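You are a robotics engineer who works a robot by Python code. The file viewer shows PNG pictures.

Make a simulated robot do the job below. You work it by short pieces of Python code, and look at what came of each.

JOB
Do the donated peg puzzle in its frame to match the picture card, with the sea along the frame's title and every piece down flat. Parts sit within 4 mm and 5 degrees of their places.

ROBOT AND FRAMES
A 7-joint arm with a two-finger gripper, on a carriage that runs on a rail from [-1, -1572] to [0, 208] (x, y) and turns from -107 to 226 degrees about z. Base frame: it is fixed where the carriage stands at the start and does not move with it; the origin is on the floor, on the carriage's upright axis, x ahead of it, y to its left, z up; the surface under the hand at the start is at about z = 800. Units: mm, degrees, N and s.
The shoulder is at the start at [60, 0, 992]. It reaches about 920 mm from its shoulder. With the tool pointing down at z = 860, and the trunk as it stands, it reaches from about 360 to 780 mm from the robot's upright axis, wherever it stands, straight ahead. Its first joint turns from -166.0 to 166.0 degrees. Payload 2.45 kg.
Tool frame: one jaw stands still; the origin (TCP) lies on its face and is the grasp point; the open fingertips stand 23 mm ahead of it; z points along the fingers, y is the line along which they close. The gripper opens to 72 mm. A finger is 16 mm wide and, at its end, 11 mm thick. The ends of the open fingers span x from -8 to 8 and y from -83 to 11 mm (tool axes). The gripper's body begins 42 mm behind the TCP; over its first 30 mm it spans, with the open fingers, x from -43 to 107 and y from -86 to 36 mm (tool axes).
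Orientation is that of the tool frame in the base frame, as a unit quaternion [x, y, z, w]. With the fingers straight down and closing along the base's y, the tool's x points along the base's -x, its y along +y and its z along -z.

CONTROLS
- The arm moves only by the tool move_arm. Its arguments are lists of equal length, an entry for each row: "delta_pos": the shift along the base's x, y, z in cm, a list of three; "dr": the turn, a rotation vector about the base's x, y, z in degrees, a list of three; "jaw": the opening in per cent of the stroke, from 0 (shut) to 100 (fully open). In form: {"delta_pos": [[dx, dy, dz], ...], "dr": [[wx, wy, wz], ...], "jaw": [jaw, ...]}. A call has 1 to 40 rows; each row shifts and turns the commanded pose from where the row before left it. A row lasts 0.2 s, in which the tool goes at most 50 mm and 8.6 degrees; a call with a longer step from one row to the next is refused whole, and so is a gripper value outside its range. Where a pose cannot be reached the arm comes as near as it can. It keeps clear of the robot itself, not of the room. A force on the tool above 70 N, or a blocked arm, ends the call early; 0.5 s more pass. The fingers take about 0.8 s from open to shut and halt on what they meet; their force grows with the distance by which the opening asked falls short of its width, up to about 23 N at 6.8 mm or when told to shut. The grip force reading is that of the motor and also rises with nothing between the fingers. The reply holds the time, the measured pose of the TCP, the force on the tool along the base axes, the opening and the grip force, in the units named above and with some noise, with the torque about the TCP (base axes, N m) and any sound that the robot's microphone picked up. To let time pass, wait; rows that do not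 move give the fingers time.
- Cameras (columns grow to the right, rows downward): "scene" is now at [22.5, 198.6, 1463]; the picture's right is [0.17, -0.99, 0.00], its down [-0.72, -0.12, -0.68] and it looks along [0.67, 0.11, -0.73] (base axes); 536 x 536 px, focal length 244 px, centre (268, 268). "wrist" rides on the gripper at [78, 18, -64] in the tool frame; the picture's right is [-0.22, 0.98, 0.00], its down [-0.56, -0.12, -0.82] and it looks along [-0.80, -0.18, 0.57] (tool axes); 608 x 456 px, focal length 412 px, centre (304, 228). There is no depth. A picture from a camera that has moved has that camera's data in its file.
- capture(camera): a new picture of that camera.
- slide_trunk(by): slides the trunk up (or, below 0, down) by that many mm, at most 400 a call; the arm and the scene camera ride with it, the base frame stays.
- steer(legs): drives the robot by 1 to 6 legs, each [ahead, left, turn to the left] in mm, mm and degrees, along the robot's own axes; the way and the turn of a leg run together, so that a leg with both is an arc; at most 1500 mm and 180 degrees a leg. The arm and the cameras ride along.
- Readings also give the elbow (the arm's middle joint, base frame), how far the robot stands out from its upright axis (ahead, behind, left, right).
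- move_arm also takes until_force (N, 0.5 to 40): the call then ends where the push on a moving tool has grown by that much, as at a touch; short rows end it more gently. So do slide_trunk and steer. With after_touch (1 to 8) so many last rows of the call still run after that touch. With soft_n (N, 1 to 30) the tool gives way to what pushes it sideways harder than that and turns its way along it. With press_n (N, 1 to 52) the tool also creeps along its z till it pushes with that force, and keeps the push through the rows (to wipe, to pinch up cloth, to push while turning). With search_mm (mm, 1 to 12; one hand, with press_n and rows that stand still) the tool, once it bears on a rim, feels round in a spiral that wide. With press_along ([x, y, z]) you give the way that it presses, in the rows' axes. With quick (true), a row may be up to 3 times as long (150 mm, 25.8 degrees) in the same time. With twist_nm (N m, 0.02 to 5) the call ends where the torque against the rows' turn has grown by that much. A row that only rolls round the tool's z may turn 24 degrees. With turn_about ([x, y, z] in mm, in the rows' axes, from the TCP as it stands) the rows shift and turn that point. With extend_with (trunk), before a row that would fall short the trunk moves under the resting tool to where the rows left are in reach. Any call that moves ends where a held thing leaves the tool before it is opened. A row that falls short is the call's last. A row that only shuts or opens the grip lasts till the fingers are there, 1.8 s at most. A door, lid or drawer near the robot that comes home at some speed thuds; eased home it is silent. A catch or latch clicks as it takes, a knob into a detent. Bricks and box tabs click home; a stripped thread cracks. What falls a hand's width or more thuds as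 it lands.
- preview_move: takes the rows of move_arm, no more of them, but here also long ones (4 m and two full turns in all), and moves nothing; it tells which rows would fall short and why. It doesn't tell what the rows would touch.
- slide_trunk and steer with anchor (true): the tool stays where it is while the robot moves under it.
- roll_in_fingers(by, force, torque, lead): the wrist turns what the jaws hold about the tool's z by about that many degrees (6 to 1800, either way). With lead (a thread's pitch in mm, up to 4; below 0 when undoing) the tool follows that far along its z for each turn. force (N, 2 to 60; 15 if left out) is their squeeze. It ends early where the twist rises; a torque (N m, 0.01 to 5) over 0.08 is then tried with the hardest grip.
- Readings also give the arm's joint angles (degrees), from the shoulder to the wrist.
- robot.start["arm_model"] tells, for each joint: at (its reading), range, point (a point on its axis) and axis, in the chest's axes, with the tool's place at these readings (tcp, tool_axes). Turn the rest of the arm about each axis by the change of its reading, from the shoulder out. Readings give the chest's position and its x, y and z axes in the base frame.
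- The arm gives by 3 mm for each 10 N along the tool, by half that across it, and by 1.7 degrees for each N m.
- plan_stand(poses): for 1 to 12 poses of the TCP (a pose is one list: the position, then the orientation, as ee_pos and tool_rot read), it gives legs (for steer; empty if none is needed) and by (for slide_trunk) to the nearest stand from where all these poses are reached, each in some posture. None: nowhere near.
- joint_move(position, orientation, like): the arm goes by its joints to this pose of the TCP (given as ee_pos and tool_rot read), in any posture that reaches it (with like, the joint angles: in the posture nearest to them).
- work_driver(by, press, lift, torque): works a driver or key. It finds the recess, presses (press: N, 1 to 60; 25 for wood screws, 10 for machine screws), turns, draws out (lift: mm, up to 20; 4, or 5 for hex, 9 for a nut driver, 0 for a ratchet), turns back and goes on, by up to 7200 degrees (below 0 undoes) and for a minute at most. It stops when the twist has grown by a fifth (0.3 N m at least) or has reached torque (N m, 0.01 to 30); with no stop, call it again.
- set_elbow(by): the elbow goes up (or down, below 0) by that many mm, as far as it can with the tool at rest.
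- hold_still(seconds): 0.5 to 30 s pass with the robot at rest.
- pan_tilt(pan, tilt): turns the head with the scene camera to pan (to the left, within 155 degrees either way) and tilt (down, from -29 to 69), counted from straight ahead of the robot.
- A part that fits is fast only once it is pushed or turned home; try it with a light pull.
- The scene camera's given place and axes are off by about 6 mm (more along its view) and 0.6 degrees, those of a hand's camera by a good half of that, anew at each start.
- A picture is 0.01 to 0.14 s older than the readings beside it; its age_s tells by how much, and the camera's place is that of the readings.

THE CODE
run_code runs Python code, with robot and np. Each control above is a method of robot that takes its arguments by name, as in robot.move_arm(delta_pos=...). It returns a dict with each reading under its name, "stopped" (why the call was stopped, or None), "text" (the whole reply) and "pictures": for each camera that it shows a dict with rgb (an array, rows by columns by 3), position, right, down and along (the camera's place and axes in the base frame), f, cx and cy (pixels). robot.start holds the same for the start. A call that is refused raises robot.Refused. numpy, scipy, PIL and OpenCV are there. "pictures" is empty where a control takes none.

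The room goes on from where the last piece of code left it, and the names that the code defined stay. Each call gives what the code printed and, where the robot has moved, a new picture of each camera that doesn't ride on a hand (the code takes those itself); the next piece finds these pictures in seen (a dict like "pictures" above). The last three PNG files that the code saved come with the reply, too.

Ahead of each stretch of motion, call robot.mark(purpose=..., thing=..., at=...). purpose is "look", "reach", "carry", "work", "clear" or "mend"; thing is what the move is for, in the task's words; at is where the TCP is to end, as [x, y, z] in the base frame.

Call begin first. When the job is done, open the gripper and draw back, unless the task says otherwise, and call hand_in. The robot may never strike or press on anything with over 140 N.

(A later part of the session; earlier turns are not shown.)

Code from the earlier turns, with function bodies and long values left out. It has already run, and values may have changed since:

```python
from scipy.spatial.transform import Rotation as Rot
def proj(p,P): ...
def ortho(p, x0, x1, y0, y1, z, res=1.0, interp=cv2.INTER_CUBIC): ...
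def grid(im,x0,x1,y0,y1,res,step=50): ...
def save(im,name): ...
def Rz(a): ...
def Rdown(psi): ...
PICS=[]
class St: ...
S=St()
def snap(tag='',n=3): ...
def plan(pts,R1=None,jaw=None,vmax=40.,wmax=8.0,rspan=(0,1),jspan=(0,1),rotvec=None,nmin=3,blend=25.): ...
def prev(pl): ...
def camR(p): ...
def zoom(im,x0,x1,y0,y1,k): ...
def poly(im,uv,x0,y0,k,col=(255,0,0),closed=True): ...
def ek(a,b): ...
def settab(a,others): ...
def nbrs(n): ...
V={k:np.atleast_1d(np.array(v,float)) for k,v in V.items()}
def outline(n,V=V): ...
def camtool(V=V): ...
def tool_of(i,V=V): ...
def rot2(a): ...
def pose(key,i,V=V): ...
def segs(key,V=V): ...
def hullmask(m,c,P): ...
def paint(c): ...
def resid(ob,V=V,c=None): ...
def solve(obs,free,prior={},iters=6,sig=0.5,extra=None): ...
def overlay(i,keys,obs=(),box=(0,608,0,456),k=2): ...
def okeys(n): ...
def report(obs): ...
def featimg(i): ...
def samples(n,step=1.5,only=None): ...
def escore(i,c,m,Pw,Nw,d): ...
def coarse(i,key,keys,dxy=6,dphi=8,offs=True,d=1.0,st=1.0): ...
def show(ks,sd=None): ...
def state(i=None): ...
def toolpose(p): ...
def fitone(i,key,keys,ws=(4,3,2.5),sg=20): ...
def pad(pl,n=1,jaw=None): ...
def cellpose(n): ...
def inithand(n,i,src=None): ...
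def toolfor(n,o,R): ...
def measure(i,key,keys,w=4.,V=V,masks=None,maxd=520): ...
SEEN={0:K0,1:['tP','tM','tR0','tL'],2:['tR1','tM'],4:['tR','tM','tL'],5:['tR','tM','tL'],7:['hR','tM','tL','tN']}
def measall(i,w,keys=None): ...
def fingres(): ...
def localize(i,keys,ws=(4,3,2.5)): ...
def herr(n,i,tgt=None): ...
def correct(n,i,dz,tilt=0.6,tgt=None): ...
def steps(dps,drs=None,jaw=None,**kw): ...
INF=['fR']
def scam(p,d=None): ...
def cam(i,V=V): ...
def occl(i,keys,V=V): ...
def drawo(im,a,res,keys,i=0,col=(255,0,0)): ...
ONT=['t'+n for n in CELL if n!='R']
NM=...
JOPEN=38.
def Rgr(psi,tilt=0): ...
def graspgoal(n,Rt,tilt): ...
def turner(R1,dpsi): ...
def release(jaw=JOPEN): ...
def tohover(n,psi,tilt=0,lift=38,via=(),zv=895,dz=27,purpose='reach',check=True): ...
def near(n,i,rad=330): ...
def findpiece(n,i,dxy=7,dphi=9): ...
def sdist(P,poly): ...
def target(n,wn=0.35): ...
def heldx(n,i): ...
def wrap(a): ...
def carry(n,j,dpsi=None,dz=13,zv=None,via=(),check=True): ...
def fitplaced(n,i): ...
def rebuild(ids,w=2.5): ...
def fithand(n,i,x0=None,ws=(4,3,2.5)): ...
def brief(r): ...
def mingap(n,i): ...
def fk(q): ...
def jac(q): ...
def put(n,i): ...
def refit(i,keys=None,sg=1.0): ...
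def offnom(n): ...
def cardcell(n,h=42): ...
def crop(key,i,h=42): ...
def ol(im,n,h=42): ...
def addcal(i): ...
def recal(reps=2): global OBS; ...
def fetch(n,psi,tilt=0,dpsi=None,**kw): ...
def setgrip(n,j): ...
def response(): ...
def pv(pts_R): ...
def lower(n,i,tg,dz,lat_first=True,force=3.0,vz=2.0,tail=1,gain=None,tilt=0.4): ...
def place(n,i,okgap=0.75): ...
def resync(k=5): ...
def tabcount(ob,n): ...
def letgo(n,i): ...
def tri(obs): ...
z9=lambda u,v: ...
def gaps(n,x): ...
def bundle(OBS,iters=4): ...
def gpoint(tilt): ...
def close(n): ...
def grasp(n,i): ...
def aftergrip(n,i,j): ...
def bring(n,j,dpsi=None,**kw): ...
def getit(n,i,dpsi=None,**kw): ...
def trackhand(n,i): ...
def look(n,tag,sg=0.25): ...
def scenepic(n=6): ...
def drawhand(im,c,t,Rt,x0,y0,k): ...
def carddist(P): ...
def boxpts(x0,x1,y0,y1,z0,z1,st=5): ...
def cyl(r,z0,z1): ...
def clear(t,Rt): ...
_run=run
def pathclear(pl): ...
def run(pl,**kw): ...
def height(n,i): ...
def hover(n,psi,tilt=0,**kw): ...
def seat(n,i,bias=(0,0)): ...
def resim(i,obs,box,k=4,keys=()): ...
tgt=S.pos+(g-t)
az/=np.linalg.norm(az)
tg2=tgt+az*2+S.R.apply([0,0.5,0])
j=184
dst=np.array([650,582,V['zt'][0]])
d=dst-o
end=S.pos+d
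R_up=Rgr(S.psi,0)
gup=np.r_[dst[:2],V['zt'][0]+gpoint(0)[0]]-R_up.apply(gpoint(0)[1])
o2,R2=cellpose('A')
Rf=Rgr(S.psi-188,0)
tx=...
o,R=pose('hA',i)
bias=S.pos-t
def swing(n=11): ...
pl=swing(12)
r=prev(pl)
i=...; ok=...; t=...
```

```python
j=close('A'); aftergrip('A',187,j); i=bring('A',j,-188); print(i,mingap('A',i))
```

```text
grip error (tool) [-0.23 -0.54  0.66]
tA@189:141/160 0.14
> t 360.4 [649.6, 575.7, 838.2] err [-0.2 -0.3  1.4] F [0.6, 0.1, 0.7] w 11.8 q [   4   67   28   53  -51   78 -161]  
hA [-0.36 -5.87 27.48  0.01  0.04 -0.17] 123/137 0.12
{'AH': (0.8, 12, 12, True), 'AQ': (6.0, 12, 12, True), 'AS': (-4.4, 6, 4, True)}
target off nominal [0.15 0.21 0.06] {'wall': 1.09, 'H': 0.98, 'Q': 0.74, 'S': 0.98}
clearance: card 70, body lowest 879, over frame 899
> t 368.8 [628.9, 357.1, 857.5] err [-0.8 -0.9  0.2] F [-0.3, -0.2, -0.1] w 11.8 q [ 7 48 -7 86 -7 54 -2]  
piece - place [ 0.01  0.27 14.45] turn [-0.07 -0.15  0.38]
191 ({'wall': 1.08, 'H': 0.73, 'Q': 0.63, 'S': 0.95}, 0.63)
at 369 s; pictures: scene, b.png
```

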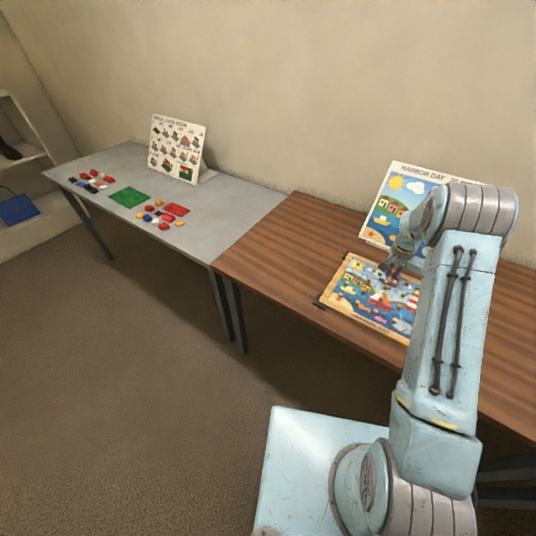

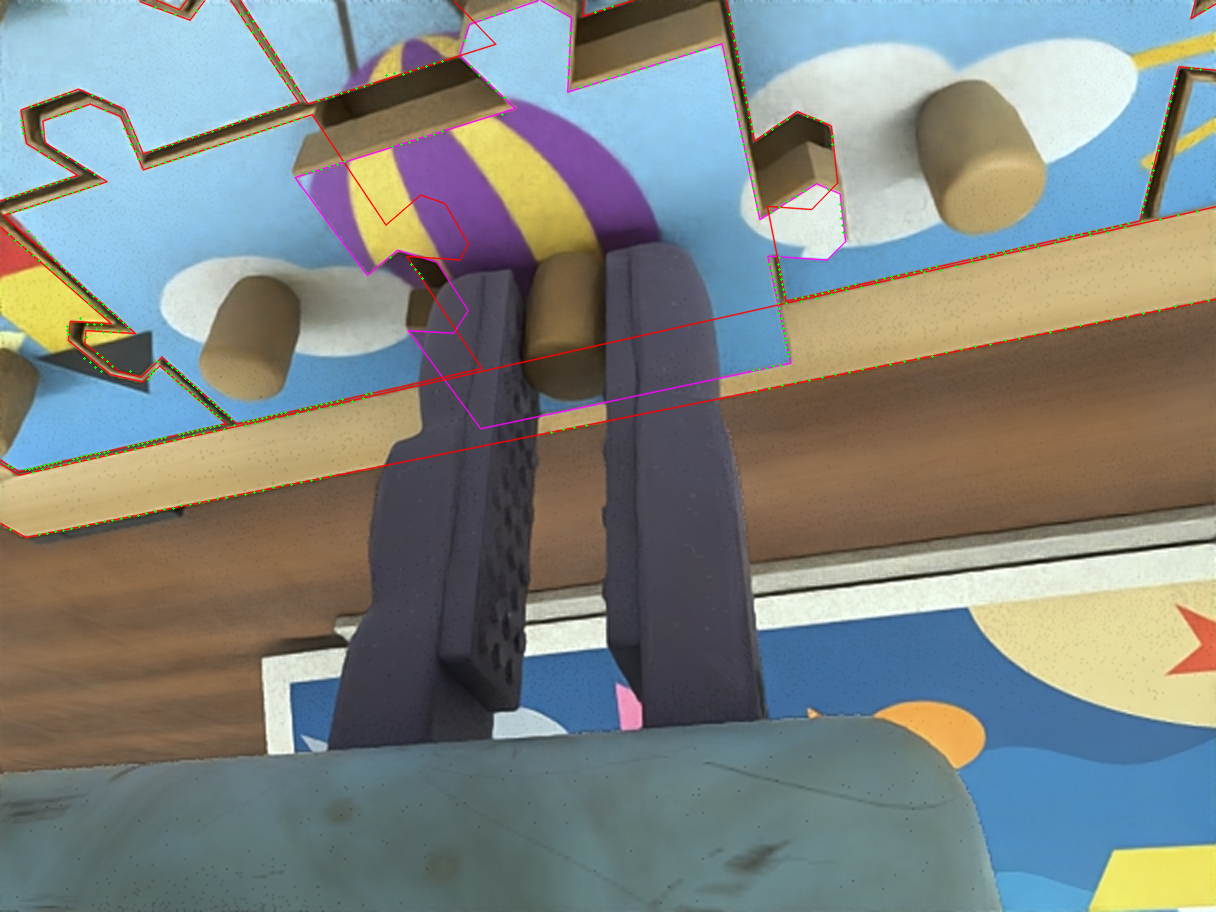

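```python
i,ok=place('A',191,okgap=0.55); print(i,ok)
if ok: i=letgo('A',i)
save(overlay(i,SEEN[i]+['fr'],PICS[i]['obs']),'c.png')
```

```text
target off nominal [0.15 0.21 0.06] {'wall': 1.09, 'H': 1.0, 'Q': 0.72, 'S': 0.98}
piece - place [-0.14  0.06 14.45] turn [-0.07 -0.15  0.32]
{'wall': 1.08, 'H': 0.73, 'Q': 0.63, 'S': 0.95}
> t 369.9 [627.9, 358.5, 855.1] err [-1.9  0.5  0.7] F [0.4, 0.1, -0.2] w 11.8 q [ 7 48 -7 86 -7 54 -2]  
target off nominal [0.13 0.19 0.04] {'wall': 1.12, 'H': 0.97, 'Q': 0.77, 'S': 0.96}
piece - place [-0.9  -0.44 11.57] turn [-0.05 -0.22 -0.17]
{'wall': 1.98, 'H': 0.61, 'Q': 0.14, 'S': 0.14}
> t 370.8 [629.2, 357.5, 854.4] err [-1.2 -0.7  1. ] F [0.3, 0.2, 0.5] w 11.8 q [ 7 49 -7 86 -7 54 -2]  
target off nominal [0.12 0.18 0.05] {'wall': 1.12, 'H': 0.99, 'Q': 0.75, 'S': 1.0}
piece - place [-0.01  0.16  9.9 ] turn [-0.05 -0.22 -0.17]
{'wall': 1.1, 'H': 0.92, 'Q': 0.56, 'S': 1.1}
> t 372.0 [630.9, 357.2, 849.7] err [ 0.5 -0.9  0.7] F [-0.3, -0.5, -0.3] w 11.8 q [ 7 49 -7 86 -6 53 -1]  
piece - place [ 0.01 -0.01  6.6 ] turn [-0.05 -0.19 -0.16]
{'wall': 1.08, 'H': 0.96, 'Q': 0.9, 'S': 1.0}
> t 373.4 [629.4, 359.5, 845.8] err [-0.9  0.9  1.4] F [-0.9, 0.5, 0.4] w 11.8 q [ 7 50 -7 85 -6 53 -2]  
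piece - place [-0.07  0.45  1.6 ] turn [0.08 0.28 0.27]
> t 374.8 [629.4, 359.1, 843.5] err [-0.9  0.7  2.3] F [0.2, -0.2, 0.8] w 11.8 q [ 7 50 -7 85 -6 53 -2] stopped in row 4: the force on the tool  
piece - place [-0.07  0.27  0.06] turn [0.02 0.23 0.22]
196 True
> t 375.4 [629.4, 359.1, 843.5] err [-0.9  0.7  0. ] F [-0.1, 0.3, -0.9] w 27.9 q [ 7 50 -7 85 -6 53 -2]  
fA@197:155/167 0.21 fR@197:66/71 0.22 fP@197:59/59 0.09 fQ@197:72/74 0.20 fH@197:110/111 0.12 fS@197:110/123 0.14 fr@197:119/119 0.15
A lies off nominal by [-0.11  0.26  0.42] shift at release (tool) [-0.06 -0.62 -0.  ] {'wall': 1.18, 'H': 1.18, 'Q': 1.07, 'S': 1.32}
R[-0.3 -0.1 -0.1] P[-0.3 -0.1  0. ] Q[0.2 0.1 0.1] O[0.5 0.1 0.2] T[ 0.9  0.1 -0.2] N[0.2 0.2 0. ] K[ 0.5 -0.3 -0.9] H[0.1 0.4 0.1] M[ 0.5 -0.1  0.3] L[0.7 0.5 0.2] J[ 0.3 -0.3  0. ] F[ 0.9  0.  -0.3] I[ 0.7 -0.6  0.8] E[ 0.2 -0.6  0.2] S[0.3 0.4 0.1] D[0.6 0.3 0.4] B[ 0.3 -1.1  0.6] C[-0.3 -0.8  0.1] G[ 0.  -0.2 -0. ] A[-0.1  0.3  0.4]
at 375 s; pictures: scene, c.png
```

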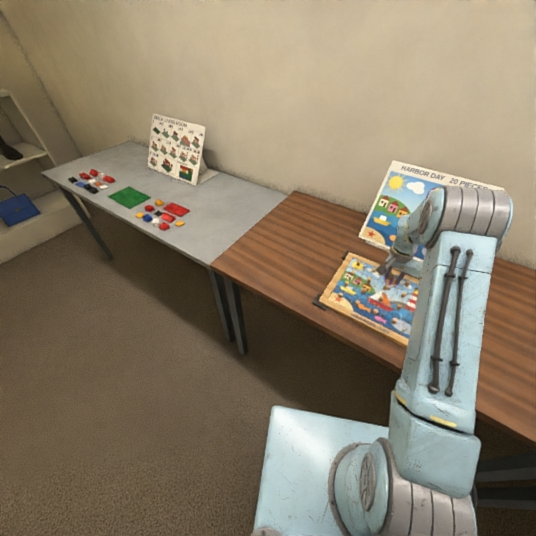

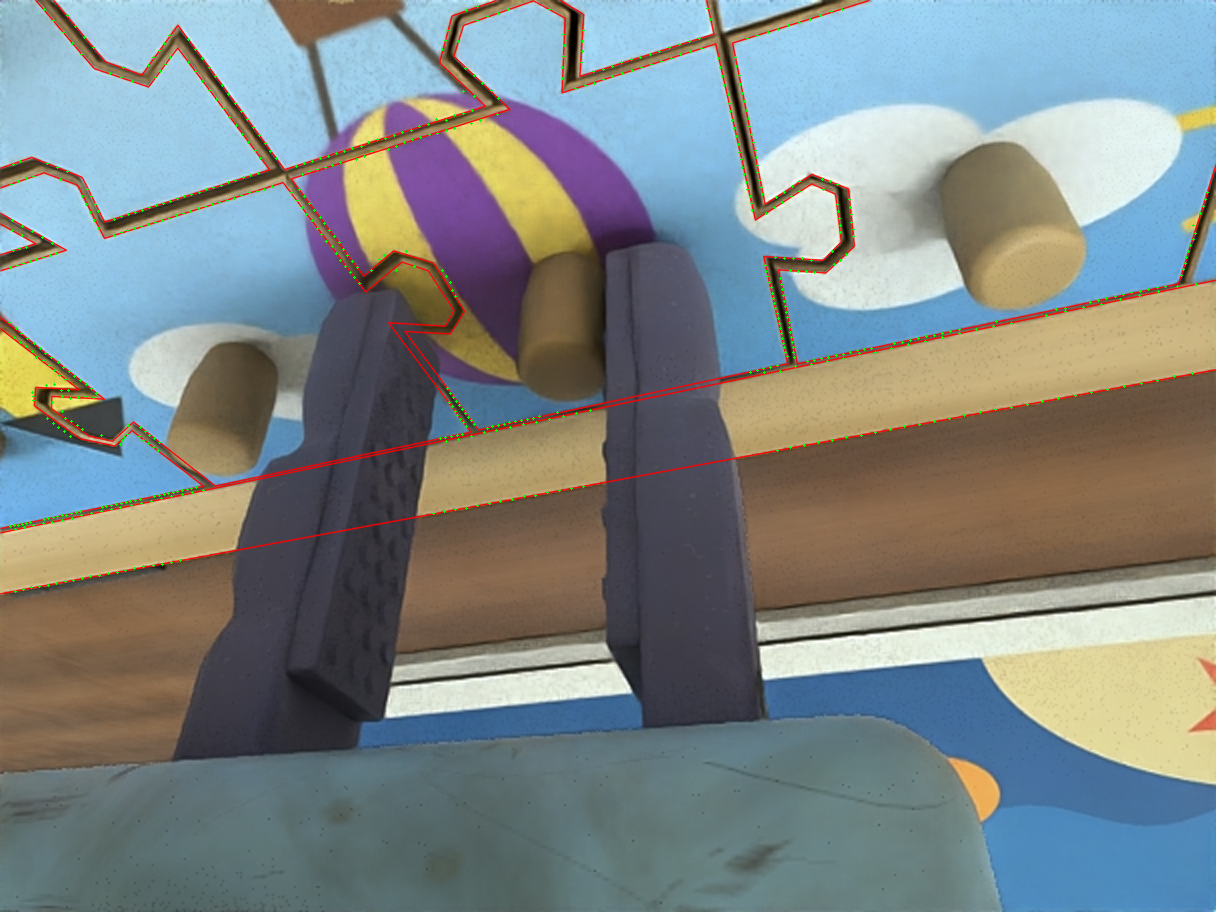

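```python
print(height('A',197))
def camat(t,Rt):
    M=Rt.as_matrix(); return dict(position=t+M@[78,18,-64],right=M@[-0.22,0.98,0],down=M@[-0.56,-0.12,-0.82],along=M@[-0.8,-0.18,0.57],f=412,cx=304,cy=228)
C4=np.array([[433,212,815.6],[433,492,815.6],[657,492,815.6],[657,212,815.6]])
for P in ([430,350,1020],[400,350,1020],[430,370,1060],[400,370,1060],[450,370,1060]):
    for tl in (0,10,20):
        Rt=Rgr(S.psi,tl); print(P,tl,proj(camat(np.array(P,float),Rt),C4).round().astype(int).tolist())
```

```text
dz 0.03 tilt [0.09 0.02] sd [0.12 0.17 0.16]
[430, 350, 1020] 0 [[93, -11], [607, -212], [540, 142], [245, 203]]
[430, 350, 1020] 10 [[123, 46], [583, -114], [546, 201], [252, 255]]
[430, 350, 1020] 20 [[145, 97], [568, -35], [557, 259], [256, 308]]
[400, 350, 1020] 0 [[124, 33], [592, -130], [536, 165], [257, 219]]
[400, 350, 1020] 10 [[148, 86], [575, -48], [544, 224], [263, 272]]
[400, 350, 1020] 20 [[165, 135], [566, 21], [556, 284], [266, 327]]
[430, 370, 1060] 0 [[86, -30], [531, -211], [503, 117], [232, 178]]
[430, 370, 1060] 10 [[119, 33], [516, -109], [508, 177], [240, 231]]
[430, 370, 1060] 20 [[143, 88], [508, -28], [516, 236], [246, 284]]
[400, 370, 1060] 0 [[115, 11], [525, -139], [501, 140], [243, 194]]
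[400, 370, 1060] 10 [[141, 70], [514, -52], [507, 200], [251, 248]]
[400, 370, 1060] 20 [[161, 122], [510, 20], [517, 259], [255, 303]]
[450, 370, 1060] 0 [[64, -62], [535, -269], [504, 100], [224, 166]]
[450, 370, 1060] 10 [[102, 5], [517, -153], [508, 161], [233, 219]]
[450, 370, 1060] 20 [[130, 64], [507, -63], [516, 219], [239, 271]]
at 375 s; pictures: none, as the robot has not moved
```

```python
Rt=Rgr(S.psi,22); fin=np.array([390,350,1020.]); off=S.R.apply([0,1.2,0]); off[2]=0
pl=plan([np.r_[(S.pos+2.5*off)[:2],925],fin],Rt,jaw=100,rspan=(0.25,0.95),jspan=(0.35,0.9),blend=35,vmax=40)
r=prev(pl)
robot.mark(purpose='clear',thing='peg puzzle',at=fin.tolist())
if 'every row is in reach' in r['text']:
    run(pad(pl,1)); S.tilt=22
    snap('final',4); i=len(PICS)-1
    save(zoom(PICS[i]['rgb'],0,608,0,456,2),'a.png')
    SEEN[i]=list(INF); obs,_=refit(i,SEEN[i],0.5); report(obs)
    print(' '.join('%s%s'%(k[1],offnom(k[1]).round(1)) for k in INF))
    c=dict(cam(i)); c['rgb']=PICS[i]['rgb']
    save(ortho(c,380,700,180,525,815.6,0.35),'b.png')
    p=scenepic(); save(zoom(p['rgb'],290,536,140,386,4),'c.png')
```

```text
12 rows: every row is in reach
clearance: card 142, body lowest 891, over frame 891
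> t 378.3 [390.7, 352.1, 1020.1] err [0.7 2.1 0.1] F [-0.1, 0.1, -0.1] w 71.8 q [  4  16  -5 115 -14  83  -8]  
fR@198:83/89 0.20 fP@198:18/25 0.09 fQ@198:82/90 0.21 fO@198:89/92 0.19 fT@198:73/91 0.14 fN@198:116/116 0.10 fK@198:170/201 0.22 fH@198:179/186 0.25 fM@198:193/204 0.13 fL@198:160/175 0.12 fJ@198:122/150 0.26 fF@198:190/196 0.33 fI@198:170/209 0.18 fE@198:185/185 0.15 fD@198:189/201 0.23 fB@198:86/95 0.20 fC@198:185/186 0.14 fG@198:188/200 0.19 fA@198:94/94 0.23 fr@198:715/718 0.19
R[0.3 0.  0. ] P[-0.2  0.  -0. ] Q[ 0.3 -0.1  0. ] O[0.8 0.3 0.2] T[ 1.  -0.3  0.1] N[ 0.3 -0.2  0.2] K[ 0.5 -0.2 -0.3] H[0.5 0.2 0.1] M[0.4 0.  0.3] L[0.9 0.3 0.2] J[ 0.6 -0.2  0.1] F[ 0.8 -0.1 -0.1] I[ 0.6 -0.2  0.6] E[ 0.1 -0.4  0.1] S[0.3 0.4 0.1] D[0.6 0.1 0.3] B[ 0.4 -0.6  0.4] C[-0.2 -0.4  0.1] G[ 0.  -0.2  0. ] A[0.1 0.2 0.1]
at 378 s; pictures: scene, a.png, b.png, c.png
```

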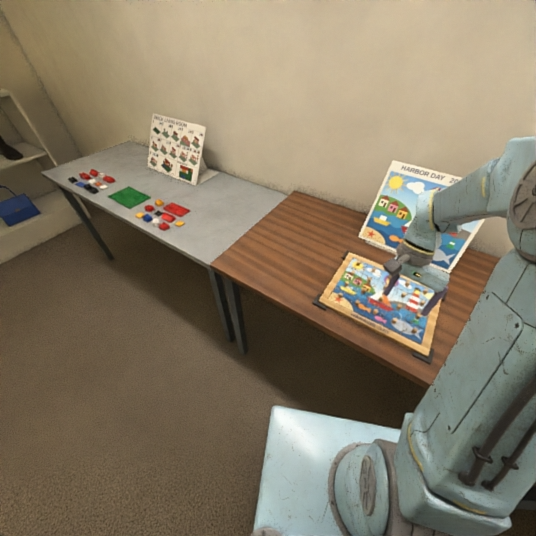

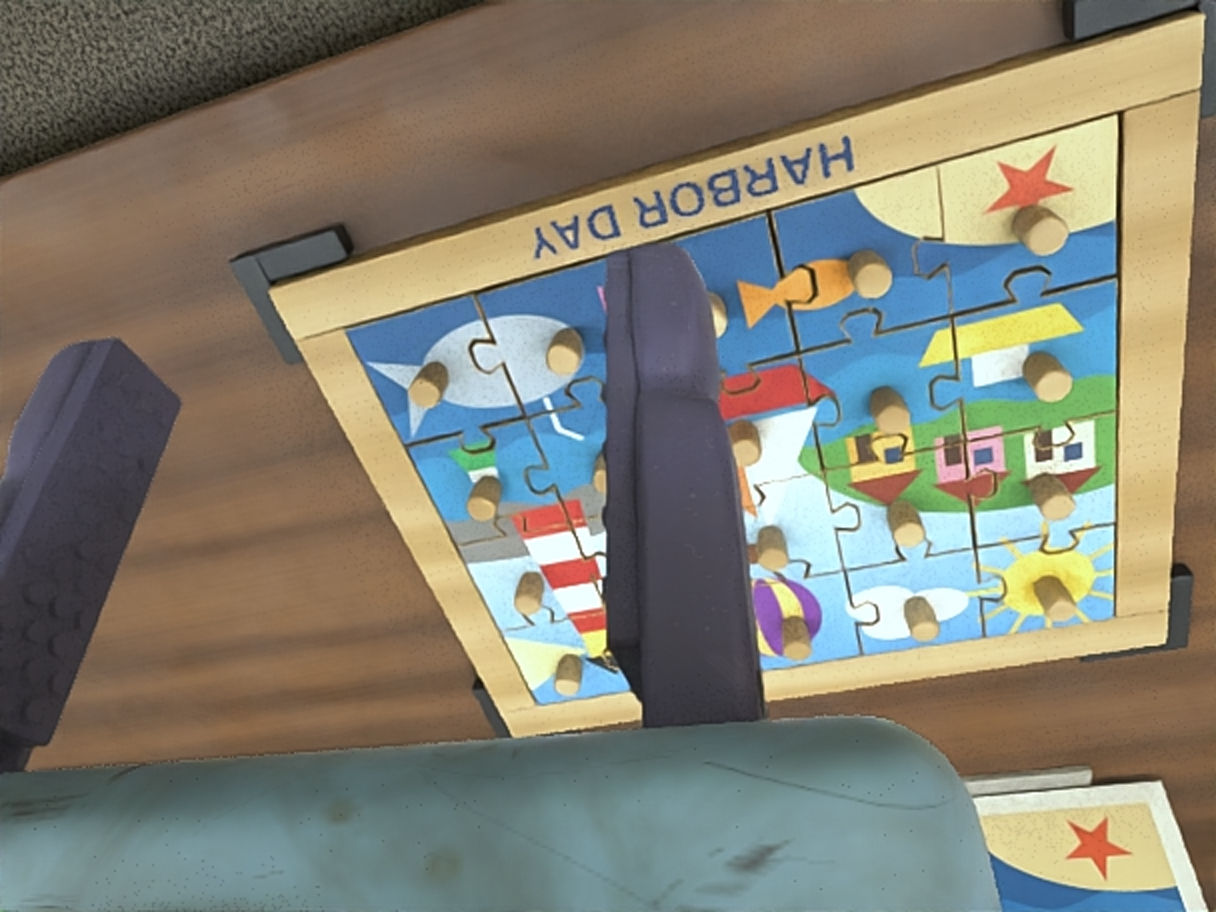

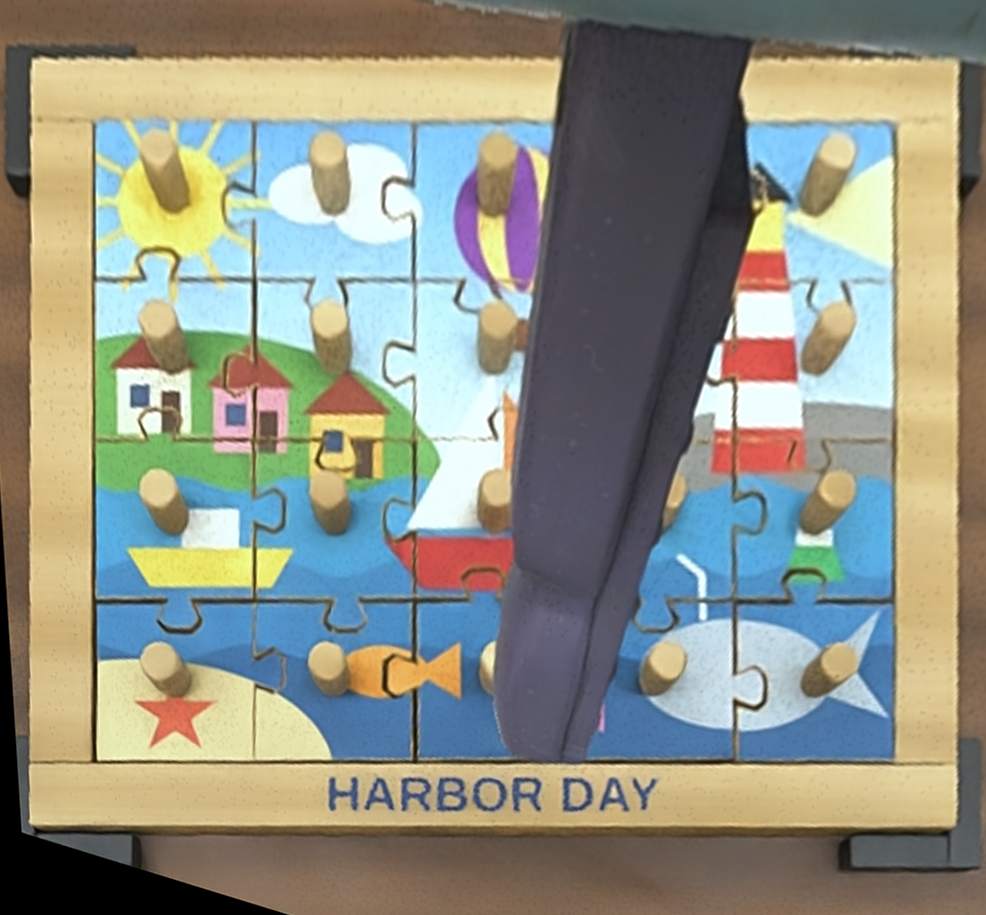

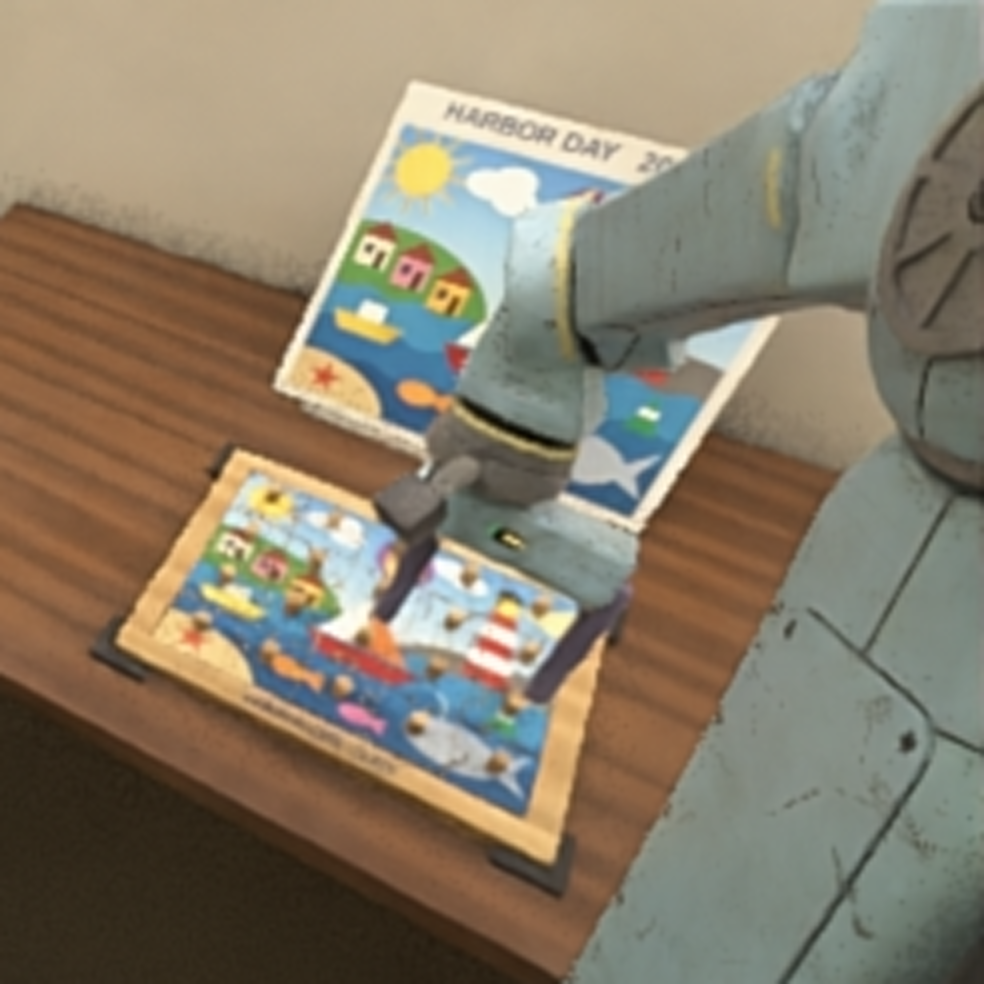

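```python
for k in INF:
    n=k[1]; ii=197 if n in 'SPA' else 198
    try: print(n,ii,height(n,ii))
    except Exception as ex: print(n,'ERR',ex)
print(len(INF),ONT)
```

```text
R 198 dz -0.27 tilt [0.05 0.86] sd [1.09 1.11 0.7 ]
P 197 dz -0.15 tilt [-0.07 -0.36] sd [0.63 0.47 0.58]
Q 198 dz -0.30 tilt [-0.03  1.27] sd [1.48 1.67 0.84]
O 198 dz -0.27 tilt [-0.48  1.33] sd [1.69 1.53 1.01]
T 198 dz -0.42 tilt [-0.16  0.32] sd [1.73 2.09 1.45]
N 198 dz -0.20 tilt [-0.52  0.02] sd [1.51 1.58 1.02]
K 198 dz -1.11 tilt [0.04 0.7 ] sd [0.67 0.58 0.43]
H 198 dz -1.54 tilt [0.11 0.48] sd [0.55 0.51 0.37]
M 198 dz 0.23 tilt [0.03 0.43] sd [0.66 0.49 0.39]
L 198 dz -0.81 tilt [0.14 0.34] sd [0.61 0.5  0.38]
J 198 dz -1.18 tilt [-0.36  1.08] sd [1.05 0.73 0.57]
F 198 dz -1.89 tilt [0.25 0.63] sd [0.92 0.55 0.51]
I 198 dz -0.82 tilt [-0.06  0.53] sd [0.73 0.7  0.51]
E 198 dz -0.18 tilt [ 0.79 -0.16] sd [0.91 0.56 0.57]
S 197 dz 0.14 tilt [0.19 0.18] sd [0.26 0.18 0.22]
D 198 dz -0.29 tilt [0.97 0.99] sd [0.67 0.52 0.35]
B 198 dz 0.33 tilt [ 0.1  -0.73] sd [1.97 2.13 1.41]
C 198 dz -0.74 tilt [-0.19 -0.68] sd [0.75 0.58 0.53]
G 198 dz 0.69 tilt [-0.52 -0.18] sd [0.73 0.84 0.59]
A 197 dz 0.03 tilt [0.07 0.01] sd [0.12 0.17 0.17]
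20 []
at 378 s; pictures: none, as the robot has not moved
```

Request:
hand_in()

```text
Handed in.
```

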